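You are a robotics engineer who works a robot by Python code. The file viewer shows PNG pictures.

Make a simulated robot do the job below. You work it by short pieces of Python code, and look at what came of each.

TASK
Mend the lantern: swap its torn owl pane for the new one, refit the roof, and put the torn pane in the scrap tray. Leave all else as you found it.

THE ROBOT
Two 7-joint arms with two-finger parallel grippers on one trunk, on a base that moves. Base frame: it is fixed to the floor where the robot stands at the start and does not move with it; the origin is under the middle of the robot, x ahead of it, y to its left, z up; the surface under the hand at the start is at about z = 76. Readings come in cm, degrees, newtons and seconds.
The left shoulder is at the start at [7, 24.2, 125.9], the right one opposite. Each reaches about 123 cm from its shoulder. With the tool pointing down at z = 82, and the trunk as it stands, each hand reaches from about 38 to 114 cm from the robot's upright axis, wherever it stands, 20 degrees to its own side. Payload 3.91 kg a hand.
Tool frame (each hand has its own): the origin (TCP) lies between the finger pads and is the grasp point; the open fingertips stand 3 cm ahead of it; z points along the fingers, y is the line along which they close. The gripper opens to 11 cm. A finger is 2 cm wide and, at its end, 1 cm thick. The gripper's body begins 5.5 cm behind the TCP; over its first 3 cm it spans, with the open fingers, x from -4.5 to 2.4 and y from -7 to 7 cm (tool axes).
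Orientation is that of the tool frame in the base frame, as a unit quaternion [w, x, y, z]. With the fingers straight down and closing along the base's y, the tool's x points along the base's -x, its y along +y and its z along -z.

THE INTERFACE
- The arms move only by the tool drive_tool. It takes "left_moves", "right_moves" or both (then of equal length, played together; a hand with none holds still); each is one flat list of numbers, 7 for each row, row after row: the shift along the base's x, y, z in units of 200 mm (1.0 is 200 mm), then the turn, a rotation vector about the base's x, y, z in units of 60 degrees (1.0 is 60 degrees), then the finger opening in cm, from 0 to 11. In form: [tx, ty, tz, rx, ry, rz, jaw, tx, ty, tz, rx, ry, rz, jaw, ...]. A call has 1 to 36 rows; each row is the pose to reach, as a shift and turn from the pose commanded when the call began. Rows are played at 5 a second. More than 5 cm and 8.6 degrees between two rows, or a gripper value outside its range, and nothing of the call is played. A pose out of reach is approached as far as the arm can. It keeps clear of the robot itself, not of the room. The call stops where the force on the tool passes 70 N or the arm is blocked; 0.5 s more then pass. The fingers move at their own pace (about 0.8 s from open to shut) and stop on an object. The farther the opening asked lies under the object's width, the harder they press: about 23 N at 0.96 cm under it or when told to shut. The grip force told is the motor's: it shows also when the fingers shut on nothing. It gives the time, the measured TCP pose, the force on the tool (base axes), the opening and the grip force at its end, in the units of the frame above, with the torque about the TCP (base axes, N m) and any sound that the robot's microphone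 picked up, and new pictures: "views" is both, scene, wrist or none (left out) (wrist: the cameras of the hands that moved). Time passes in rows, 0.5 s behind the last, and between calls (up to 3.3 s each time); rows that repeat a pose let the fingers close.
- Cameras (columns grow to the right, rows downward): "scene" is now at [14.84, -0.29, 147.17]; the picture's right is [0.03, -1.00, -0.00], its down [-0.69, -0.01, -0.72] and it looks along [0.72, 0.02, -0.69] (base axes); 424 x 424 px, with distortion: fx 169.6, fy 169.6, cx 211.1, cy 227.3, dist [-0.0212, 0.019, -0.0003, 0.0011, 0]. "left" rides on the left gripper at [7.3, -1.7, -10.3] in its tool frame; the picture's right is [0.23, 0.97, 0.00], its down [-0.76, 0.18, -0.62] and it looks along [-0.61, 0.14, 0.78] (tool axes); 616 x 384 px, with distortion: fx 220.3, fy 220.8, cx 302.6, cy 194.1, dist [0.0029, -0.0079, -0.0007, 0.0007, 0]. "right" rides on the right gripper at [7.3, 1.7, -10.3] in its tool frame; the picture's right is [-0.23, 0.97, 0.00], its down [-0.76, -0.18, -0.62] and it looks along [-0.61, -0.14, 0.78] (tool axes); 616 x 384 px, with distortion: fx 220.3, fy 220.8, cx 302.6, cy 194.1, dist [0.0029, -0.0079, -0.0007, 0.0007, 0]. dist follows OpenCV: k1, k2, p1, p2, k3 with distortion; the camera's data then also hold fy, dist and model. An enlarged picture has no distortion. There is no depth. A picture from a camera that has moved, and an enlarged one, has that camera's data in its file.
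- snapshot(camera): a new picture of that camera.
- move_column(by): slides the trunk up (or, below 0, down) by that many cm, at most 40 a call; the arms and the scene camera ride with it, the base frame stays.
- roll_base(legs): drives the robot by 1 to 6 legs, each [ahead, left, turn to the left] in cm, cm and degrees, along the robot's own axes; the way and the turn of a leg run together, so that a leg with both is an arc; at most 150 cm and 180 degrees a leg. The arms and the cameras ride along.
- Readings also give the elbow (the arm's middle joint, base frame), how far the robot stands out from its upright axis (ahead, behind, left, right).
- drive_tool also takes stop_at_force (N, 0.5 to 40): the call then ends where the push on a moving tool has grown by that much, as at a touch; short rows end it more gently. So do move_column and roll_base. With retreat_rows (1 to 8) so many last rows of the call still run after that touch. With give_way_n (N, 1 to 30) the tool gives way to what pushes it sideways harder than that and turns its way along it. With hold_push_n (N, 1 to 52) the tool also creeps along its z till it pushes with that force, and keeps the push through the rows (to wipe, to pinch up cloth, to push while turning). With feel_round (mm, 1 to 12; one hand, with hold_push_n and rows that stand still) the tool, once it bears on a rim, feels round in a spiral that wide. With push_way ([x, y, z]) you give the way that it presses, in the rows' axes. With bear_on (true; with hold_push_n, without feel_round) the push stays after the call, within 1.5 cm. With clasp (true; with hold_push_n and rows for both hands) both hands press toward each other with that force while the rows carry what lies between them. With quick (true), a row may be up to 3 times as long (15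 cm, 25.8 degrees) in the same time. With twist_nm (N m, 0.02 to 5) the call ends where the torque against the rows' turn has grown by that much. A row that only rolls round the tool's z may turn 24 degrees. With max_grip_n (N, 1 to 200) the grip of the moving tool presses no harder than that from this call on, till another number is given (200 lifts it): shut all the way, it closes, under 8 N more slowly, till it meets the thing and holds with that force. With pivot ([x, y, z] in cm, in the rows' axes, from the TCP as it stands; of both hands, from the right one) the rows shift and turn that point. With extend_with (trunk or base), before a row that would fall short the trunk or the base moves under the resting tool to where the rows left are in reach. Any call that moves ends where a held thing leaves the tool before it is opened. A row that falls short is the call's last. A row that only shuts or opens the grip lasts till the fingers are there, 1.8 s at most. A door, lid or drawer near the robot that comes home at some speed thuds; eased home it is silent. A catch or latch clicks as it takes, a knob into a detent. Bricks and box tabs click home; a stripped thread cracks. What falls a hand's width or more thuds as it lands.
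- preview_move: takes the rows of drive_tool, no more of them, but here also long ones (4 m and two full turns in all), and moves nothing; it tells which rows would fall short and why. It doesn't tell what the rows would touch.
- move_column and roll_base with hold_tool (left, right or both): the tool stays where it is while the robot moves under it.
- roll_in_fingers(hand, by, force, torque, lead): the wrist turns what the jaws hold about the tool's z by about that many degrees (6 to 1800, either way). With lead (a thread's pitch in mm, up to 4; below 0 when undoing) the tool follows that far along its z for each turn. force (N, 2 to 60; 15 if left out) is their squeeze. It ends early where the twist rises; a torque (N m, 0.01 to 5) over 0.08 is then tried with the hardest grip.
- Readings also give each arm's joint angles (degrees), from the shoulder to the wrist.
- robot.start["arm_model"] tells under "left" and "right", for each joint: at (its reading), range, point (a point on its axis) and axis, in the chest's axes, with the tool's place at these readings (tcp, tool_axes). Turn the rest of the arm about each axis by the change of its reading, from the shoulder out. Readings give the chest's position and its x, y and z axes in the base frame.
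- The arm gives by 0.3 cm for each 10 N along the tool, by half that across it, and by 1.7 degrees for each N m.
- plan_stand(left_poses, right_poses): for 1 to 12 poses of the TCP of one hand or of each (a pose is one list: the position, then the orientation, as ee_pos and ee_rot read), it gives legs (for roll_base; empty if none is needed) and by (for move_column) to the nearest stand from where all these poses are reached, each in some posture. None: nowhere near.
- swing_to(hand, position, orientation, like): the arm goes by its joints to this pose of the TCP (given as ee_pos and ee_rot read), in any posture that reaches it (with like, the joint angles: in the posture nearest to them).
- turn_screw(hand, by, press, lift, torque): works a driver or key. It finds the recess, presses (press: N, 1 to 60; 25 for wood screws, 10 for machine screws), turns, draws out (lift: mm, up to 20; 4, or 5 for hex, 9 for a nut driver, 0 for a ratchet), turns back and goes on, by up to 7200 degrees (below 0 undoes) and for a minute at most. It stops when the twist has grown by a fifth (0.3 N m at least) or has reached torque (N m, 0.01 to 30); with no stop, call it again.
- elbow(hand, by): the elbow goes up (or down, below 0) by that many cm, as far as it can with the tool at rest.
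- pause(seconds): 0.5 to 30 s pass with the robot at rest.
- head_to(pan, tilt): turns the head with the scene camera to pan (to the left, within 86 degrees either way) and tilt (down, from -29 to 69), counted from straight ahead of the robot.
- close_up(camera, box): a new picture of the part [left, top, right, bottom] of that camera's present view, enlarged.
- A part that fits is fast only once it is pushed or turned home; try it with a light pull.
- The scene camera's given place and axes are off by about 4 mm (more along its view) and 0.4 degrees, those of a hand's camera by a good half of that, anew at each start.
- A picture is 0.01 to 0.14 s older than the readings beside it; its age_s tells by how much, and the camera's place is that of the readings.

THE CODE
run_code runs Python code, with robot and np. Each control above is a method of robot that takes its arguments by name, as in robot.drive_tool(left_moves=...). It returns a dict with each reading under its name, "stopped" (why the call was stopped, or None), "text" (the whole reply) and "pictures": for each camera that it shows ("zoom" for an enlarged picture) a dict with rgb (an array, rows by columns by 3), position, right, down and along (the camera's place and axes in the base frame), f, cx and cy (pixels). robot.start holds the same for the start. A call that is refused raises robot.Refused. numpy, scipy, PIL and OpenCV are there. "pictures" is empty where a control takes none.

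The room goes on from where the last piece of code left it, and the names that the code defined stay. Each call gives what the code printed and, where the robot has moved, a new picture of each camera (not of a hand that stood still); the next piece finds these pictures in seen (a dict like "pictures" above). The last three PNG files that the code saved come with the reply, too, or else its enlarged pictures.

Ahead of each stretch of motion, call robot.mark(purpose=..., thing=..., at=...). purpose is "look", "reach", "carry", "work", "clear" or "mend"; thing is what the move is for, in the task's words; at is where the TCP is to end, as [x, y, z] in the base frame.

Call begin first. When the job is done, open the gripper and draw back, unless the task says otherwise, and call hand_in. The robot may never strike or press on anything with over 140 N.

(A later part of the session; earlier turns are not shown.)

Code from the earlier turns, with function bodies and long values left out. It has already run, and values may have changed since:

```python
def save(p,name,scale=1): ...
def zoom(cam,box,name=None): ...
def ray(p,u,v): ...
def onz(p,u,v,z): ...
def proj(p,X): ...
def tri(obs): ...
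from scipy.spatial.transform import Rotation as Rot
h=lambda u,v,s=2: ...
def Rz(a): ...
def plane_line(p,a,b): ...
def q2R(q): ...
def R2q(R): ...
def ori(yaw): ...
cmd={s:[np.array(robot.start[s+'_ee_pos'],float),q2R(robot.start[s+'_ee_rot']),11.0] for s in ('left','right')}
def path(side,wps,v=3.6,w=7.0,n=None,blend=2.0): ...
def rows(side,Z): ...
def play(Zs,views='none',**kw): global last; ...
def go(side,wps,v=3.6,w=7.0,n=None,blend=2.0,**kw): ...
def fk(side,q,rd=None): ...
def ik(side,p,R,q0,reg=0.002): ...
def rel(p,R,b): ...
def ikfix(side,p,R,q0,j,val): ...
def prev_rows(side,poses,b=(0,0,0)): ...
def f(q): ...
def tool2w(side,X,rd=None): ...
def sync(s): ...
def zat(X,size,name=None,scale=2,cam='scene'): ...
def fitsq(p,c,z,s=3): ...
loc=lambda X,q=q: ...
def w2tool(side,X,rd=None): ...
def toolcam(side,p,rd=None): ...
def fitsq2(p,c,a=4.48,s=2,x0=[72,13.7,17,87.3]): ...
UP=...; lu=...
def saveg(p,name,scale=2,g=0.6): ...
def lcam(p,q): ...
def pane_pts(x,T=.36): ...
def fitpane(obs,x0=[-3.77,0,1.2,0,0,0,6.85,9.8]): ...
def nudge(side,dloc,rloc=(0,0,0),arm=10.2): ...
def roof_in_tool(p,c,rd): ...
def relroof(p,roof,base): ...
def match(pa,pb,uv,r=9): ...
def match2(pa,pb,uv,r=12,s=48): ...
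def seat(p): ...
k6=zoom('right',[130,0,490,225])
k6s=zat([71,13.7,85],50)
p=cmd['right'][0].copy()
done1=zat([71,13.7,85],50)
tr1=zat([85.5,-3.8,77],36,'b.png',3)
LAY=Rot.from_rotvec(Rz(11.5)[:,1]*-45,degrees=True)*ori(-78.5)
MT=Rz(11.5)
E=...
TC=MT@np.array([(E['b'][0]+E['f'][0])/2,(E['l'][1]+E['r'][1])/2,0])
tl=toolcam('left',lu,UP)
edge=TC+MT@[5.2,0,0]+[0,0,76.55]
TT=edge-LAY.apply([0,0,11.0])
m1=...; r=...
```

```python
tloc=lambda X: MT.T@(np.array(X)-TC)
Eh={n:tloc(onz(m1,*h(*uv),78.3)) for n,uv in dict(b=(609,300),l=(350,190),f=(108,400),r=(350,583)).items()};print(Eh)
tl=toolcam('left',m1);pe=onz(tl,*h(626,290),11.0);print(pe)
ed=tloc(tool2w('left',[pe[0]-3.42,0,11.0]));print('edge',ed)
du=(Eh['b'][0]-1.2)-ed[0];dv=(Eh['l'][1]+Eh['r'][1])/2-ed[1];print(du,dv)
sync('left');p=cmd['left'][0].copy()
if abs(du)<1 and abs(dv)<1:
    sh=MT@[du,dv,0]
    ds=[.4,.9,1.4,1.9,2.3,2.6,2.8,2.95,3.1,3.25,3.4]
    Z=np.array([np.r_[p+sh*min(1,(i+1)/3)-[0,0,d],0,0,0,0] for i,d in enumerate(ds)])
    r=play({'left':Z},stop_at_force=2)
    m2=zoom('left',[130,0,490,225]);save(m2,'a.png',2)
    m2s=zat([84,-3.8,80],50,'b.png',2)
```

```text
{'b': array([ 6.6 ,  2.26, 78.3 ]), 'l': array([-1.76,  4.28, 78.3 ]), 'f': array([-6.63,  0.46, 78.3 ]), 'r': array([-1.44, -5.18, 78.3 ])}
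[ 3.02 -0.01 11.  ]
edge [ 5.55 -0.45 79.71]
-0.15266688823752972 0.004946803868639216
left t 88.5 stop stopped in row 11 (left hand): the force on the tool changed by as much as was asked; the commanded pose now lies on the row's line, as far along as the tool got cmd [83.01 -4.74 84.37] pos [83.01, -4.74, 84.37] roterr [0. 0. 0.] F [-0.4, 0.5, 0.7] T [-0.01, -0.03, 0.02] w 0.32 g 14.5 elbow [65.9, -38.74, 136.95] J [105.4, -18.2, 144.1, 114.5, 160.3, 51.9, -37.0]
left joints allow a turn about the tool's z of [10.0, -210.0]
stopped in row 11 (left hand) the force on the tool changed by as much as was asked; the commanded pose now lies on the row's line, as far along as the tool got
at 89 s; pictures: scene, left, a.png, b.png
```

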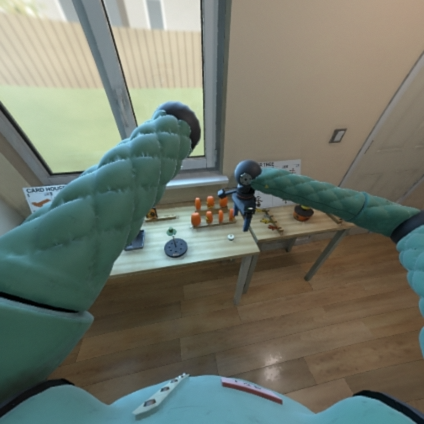

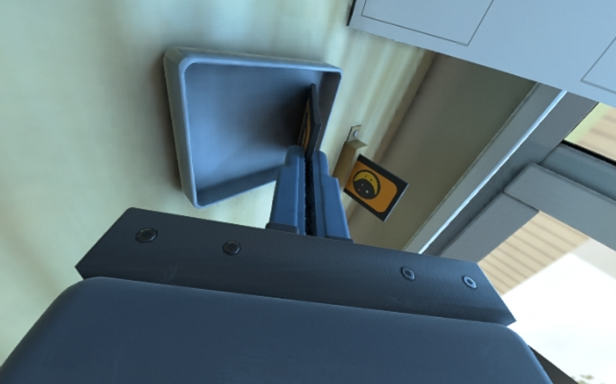

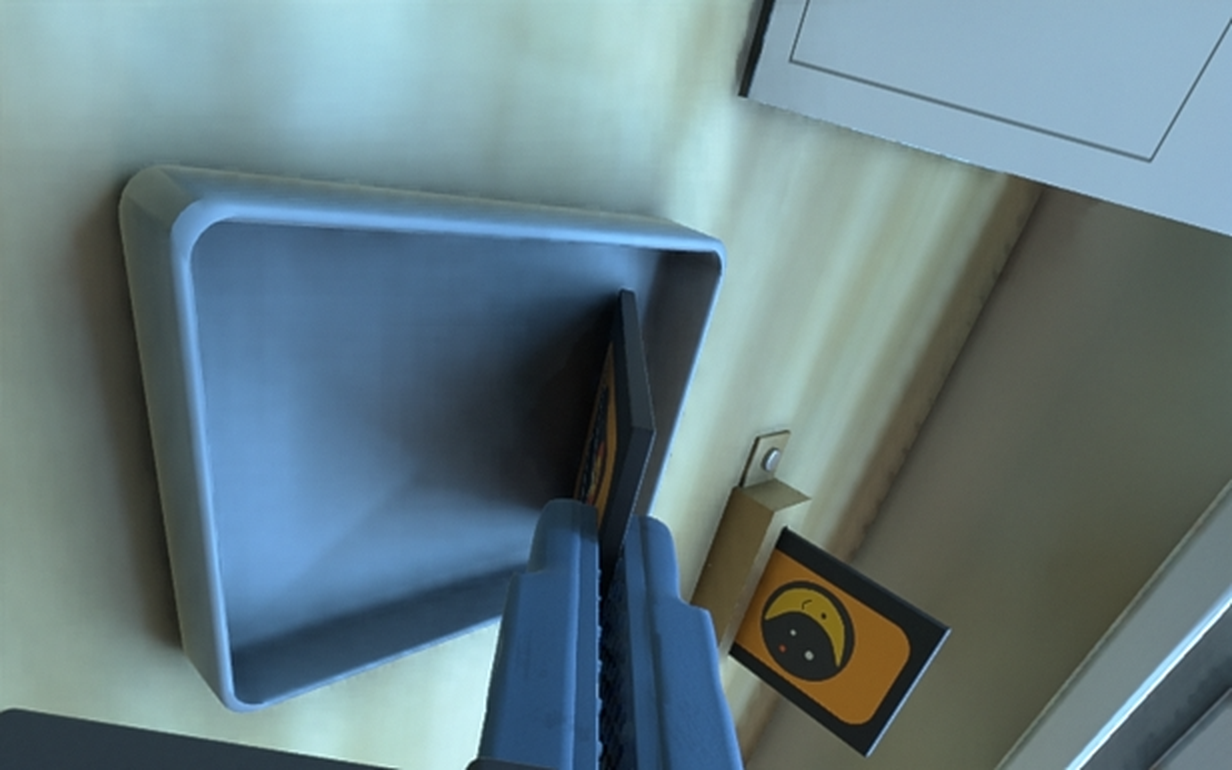

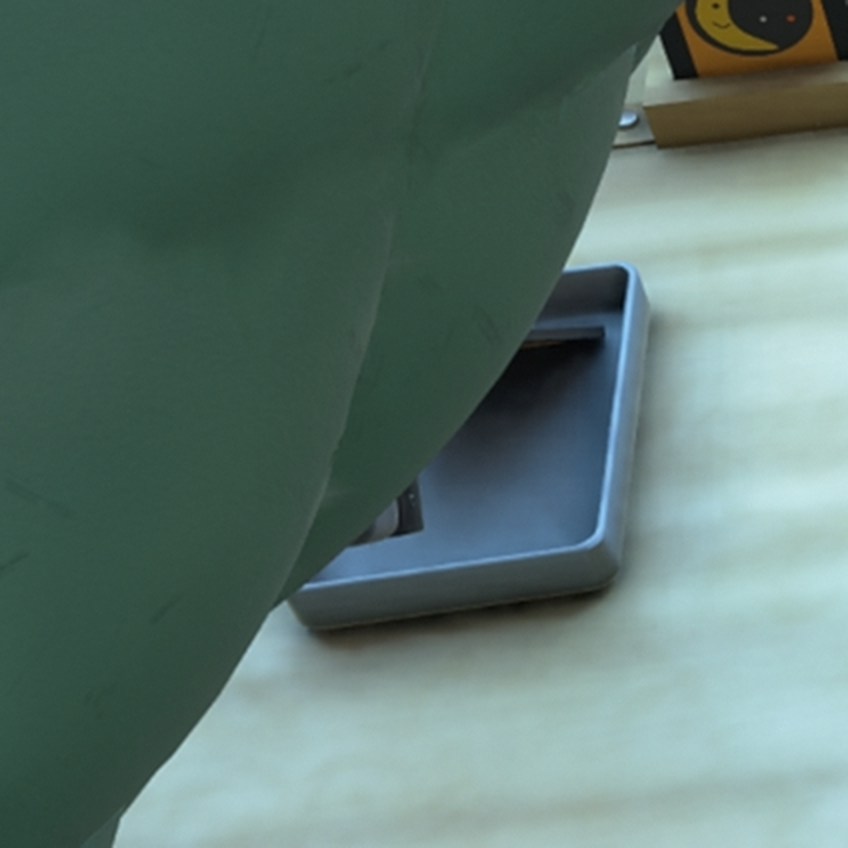

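```python
p=cmd['left'][0].copy();ax=LAY.apply([0,0,1.])
robot.mark(purpose='clear',thing='torn owl pane',at=[float(x) for x in p-3*ax])
js=[1.3,2.6,3.9,5.2,6.5,7.8,9.1,10.2,10.2,10.2,10.2,10.2];bs=[0,0,0,0,0,0,0,0,.3,.9,1.9,3]
r=play({'left':np.array([np.r_[p-b*ax,0,0,0,j] for j,b in zip(js,bs)])})
m3=zoom('left',[130,0,490,225]);save(m3,'a.png',2)
m3s=zat([84,-3.8,80],50,'b.png',2)
```

```text
left t 93.0 stop None cmd [80.93 -5.16 86.49] pos [80.91, -5.03, 86.56] roterr [-0.05  0.18  0.07] F [-0.2, -0.3, 0.2] T [0.0, 0.05, -0.01] w 10.2 g 0.0 elbow [65.14, -39.76, 139.15] J [107.6, -19.2, 144.0, 118.3, 159.6, 53.5, -37.0]
left joints allow a turn about the tool's z of [10.0, -210.0]
at 93 s; pictures: scene, left, a.png, b.png
```

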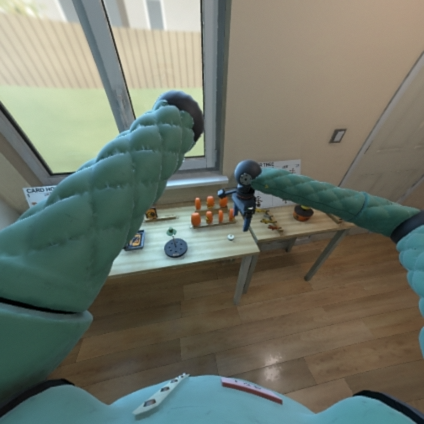

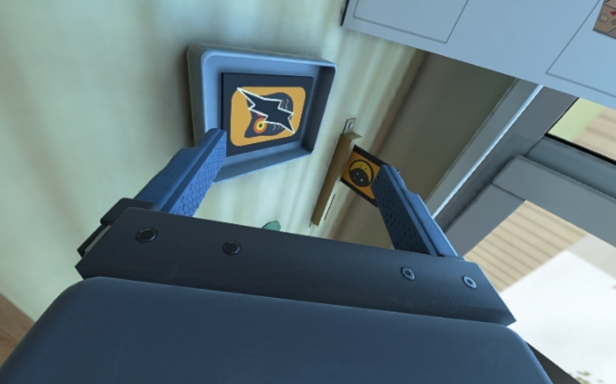

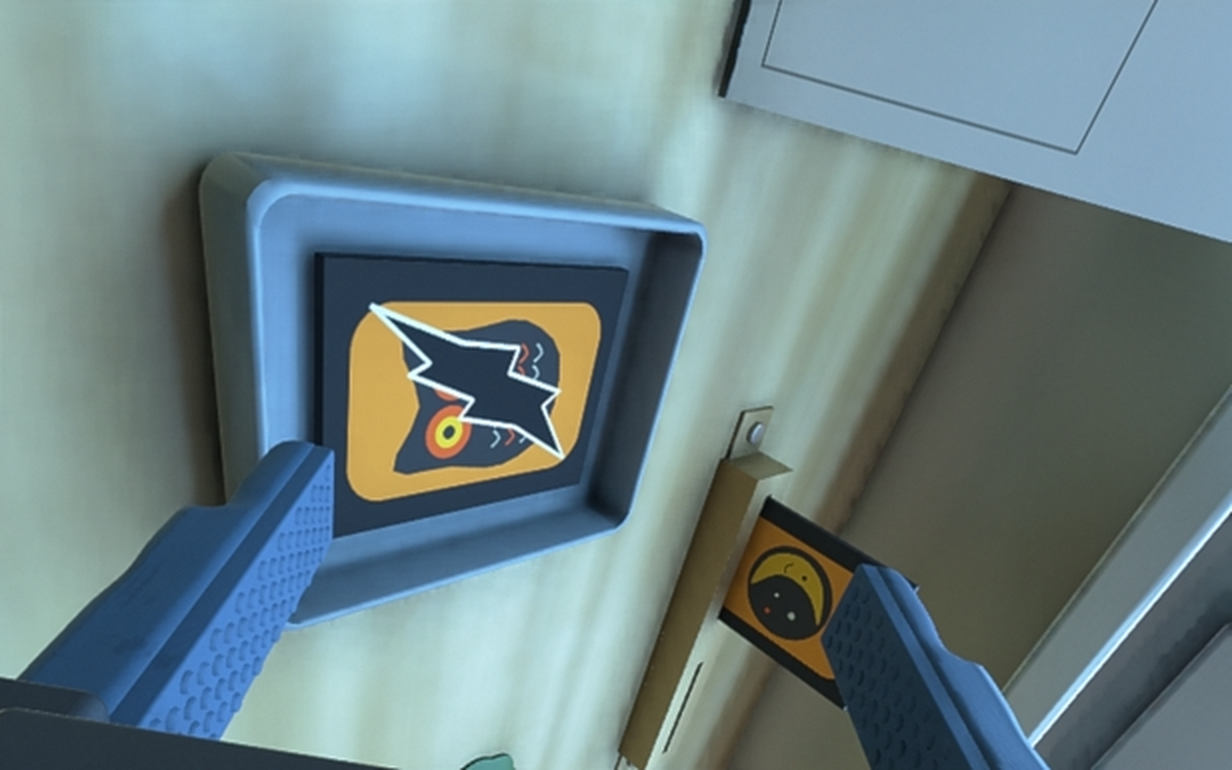

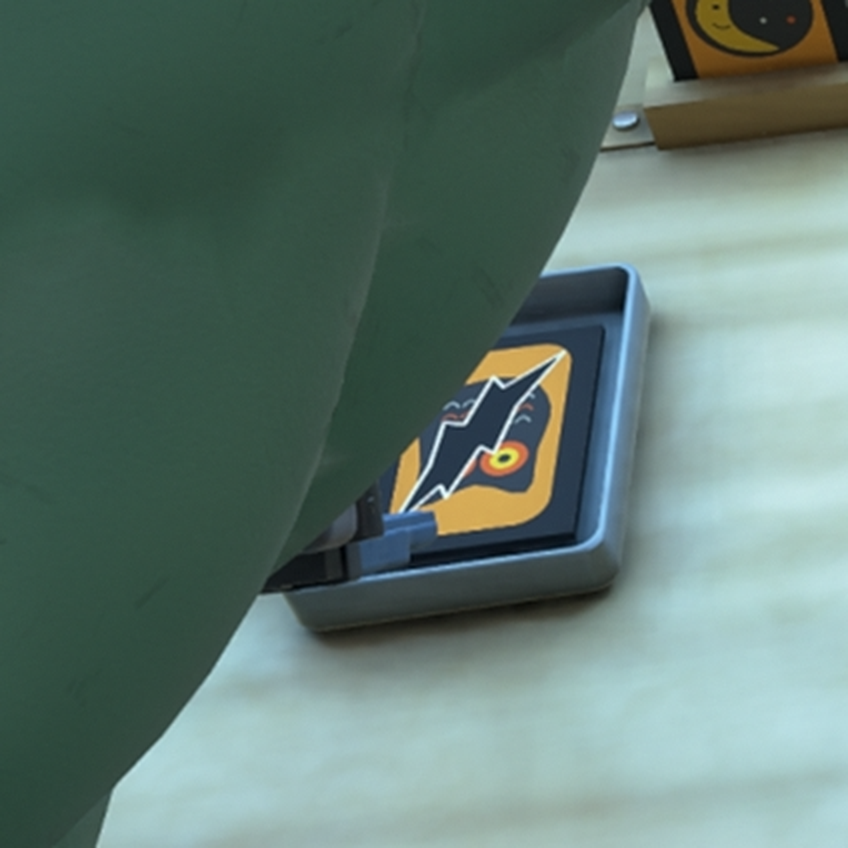

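```python
Z=path('left',[([77,1,107],None,11)])
t=robot.preview_move(left_moves=rows('left',Z))['text'];print(t)
if t.startswith('every'):
    robot.mark(purpose='clear',thing='torn owl pane',at=[77,1,107])
    r=play({'left':Z})
    zat([71,13.7,85],50,'a.png',2);zat([88,-12,80],130,'b.png',2)
```

```text
every row is in reach
left t 95.4 stop None cmd [ 77.   1. 107.] pos [77.08, 0.98, 107.1] roterr [0.1  0.19 0.14] F [0.6, 0.7, 0.3] T [-0.01, -0.04, -0.01] w 10.79 g 0.1 elbow [57.99, -36.66, 156.5] J [128.0, -16.3, 137.2, 127.5, 136.7, 51.5, -31.3]
left joints allow a turn about the tool's z of [10.0, -210.0]
at 95 s; pictures: scene, left, a.png, b.png
```

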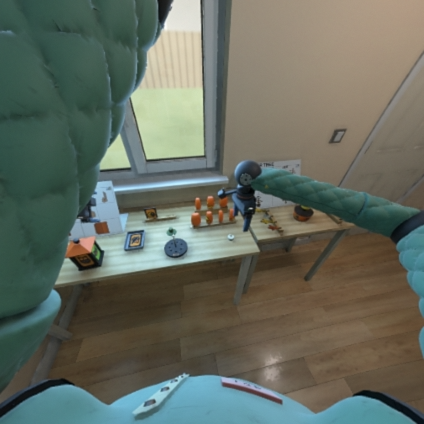

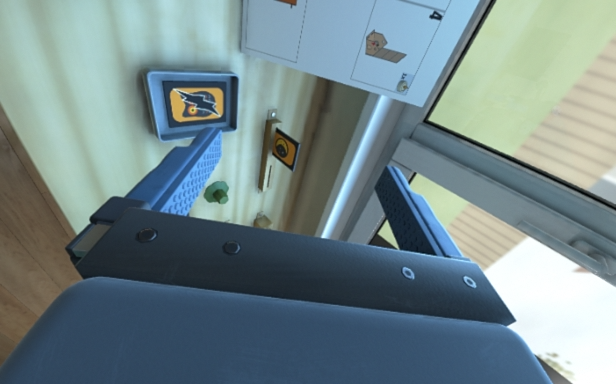

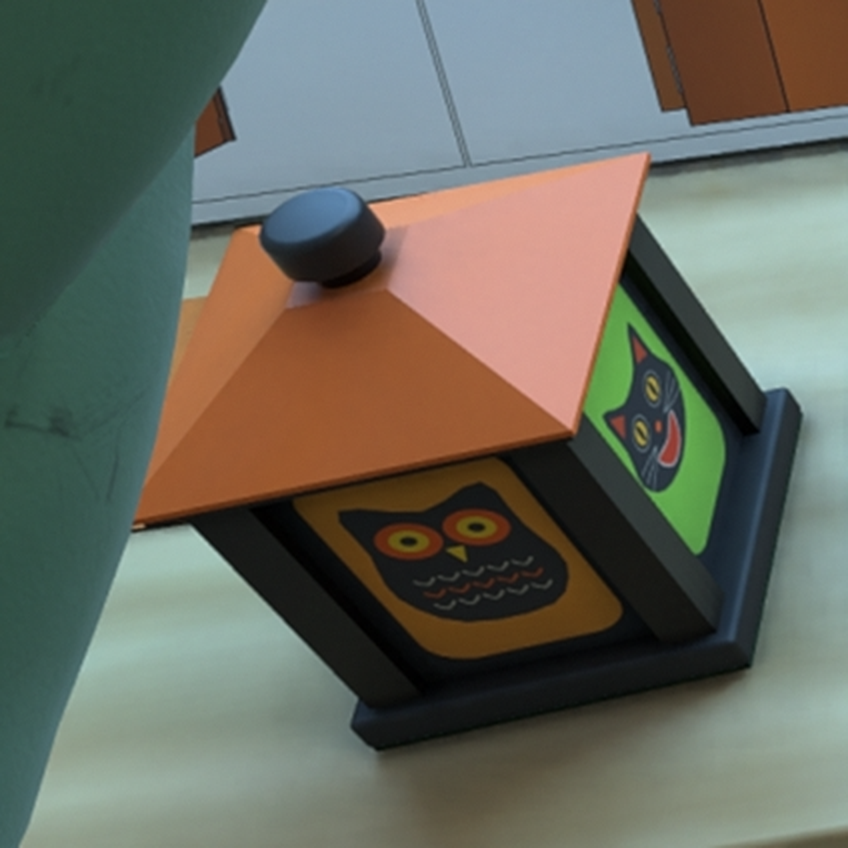

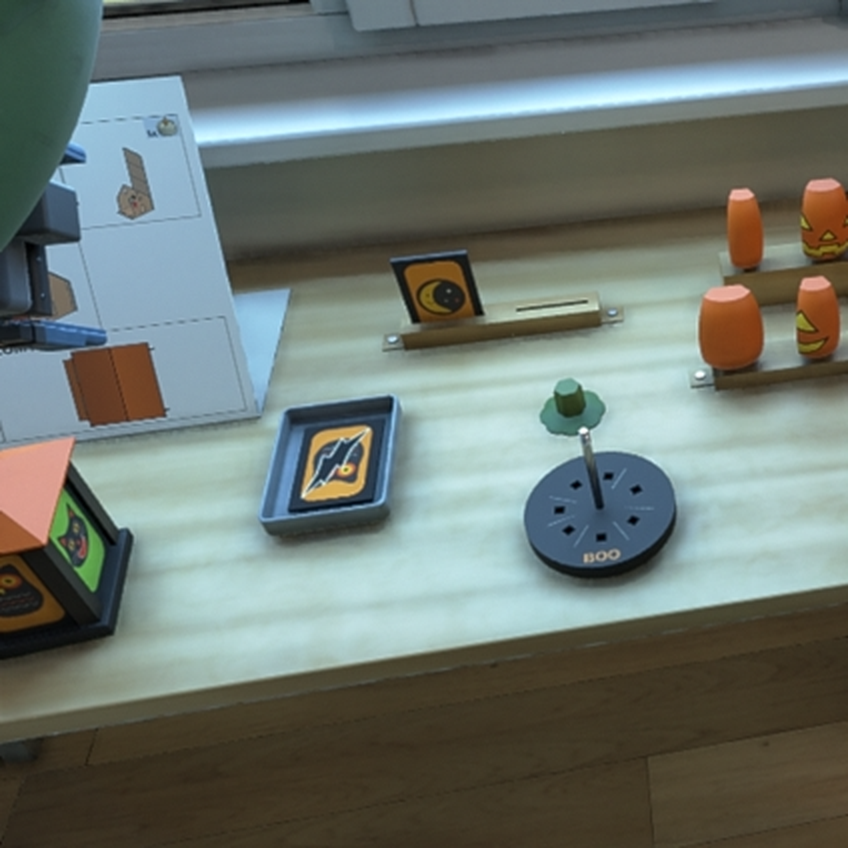

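Request:
hand_in()

```text
Handed in.
```

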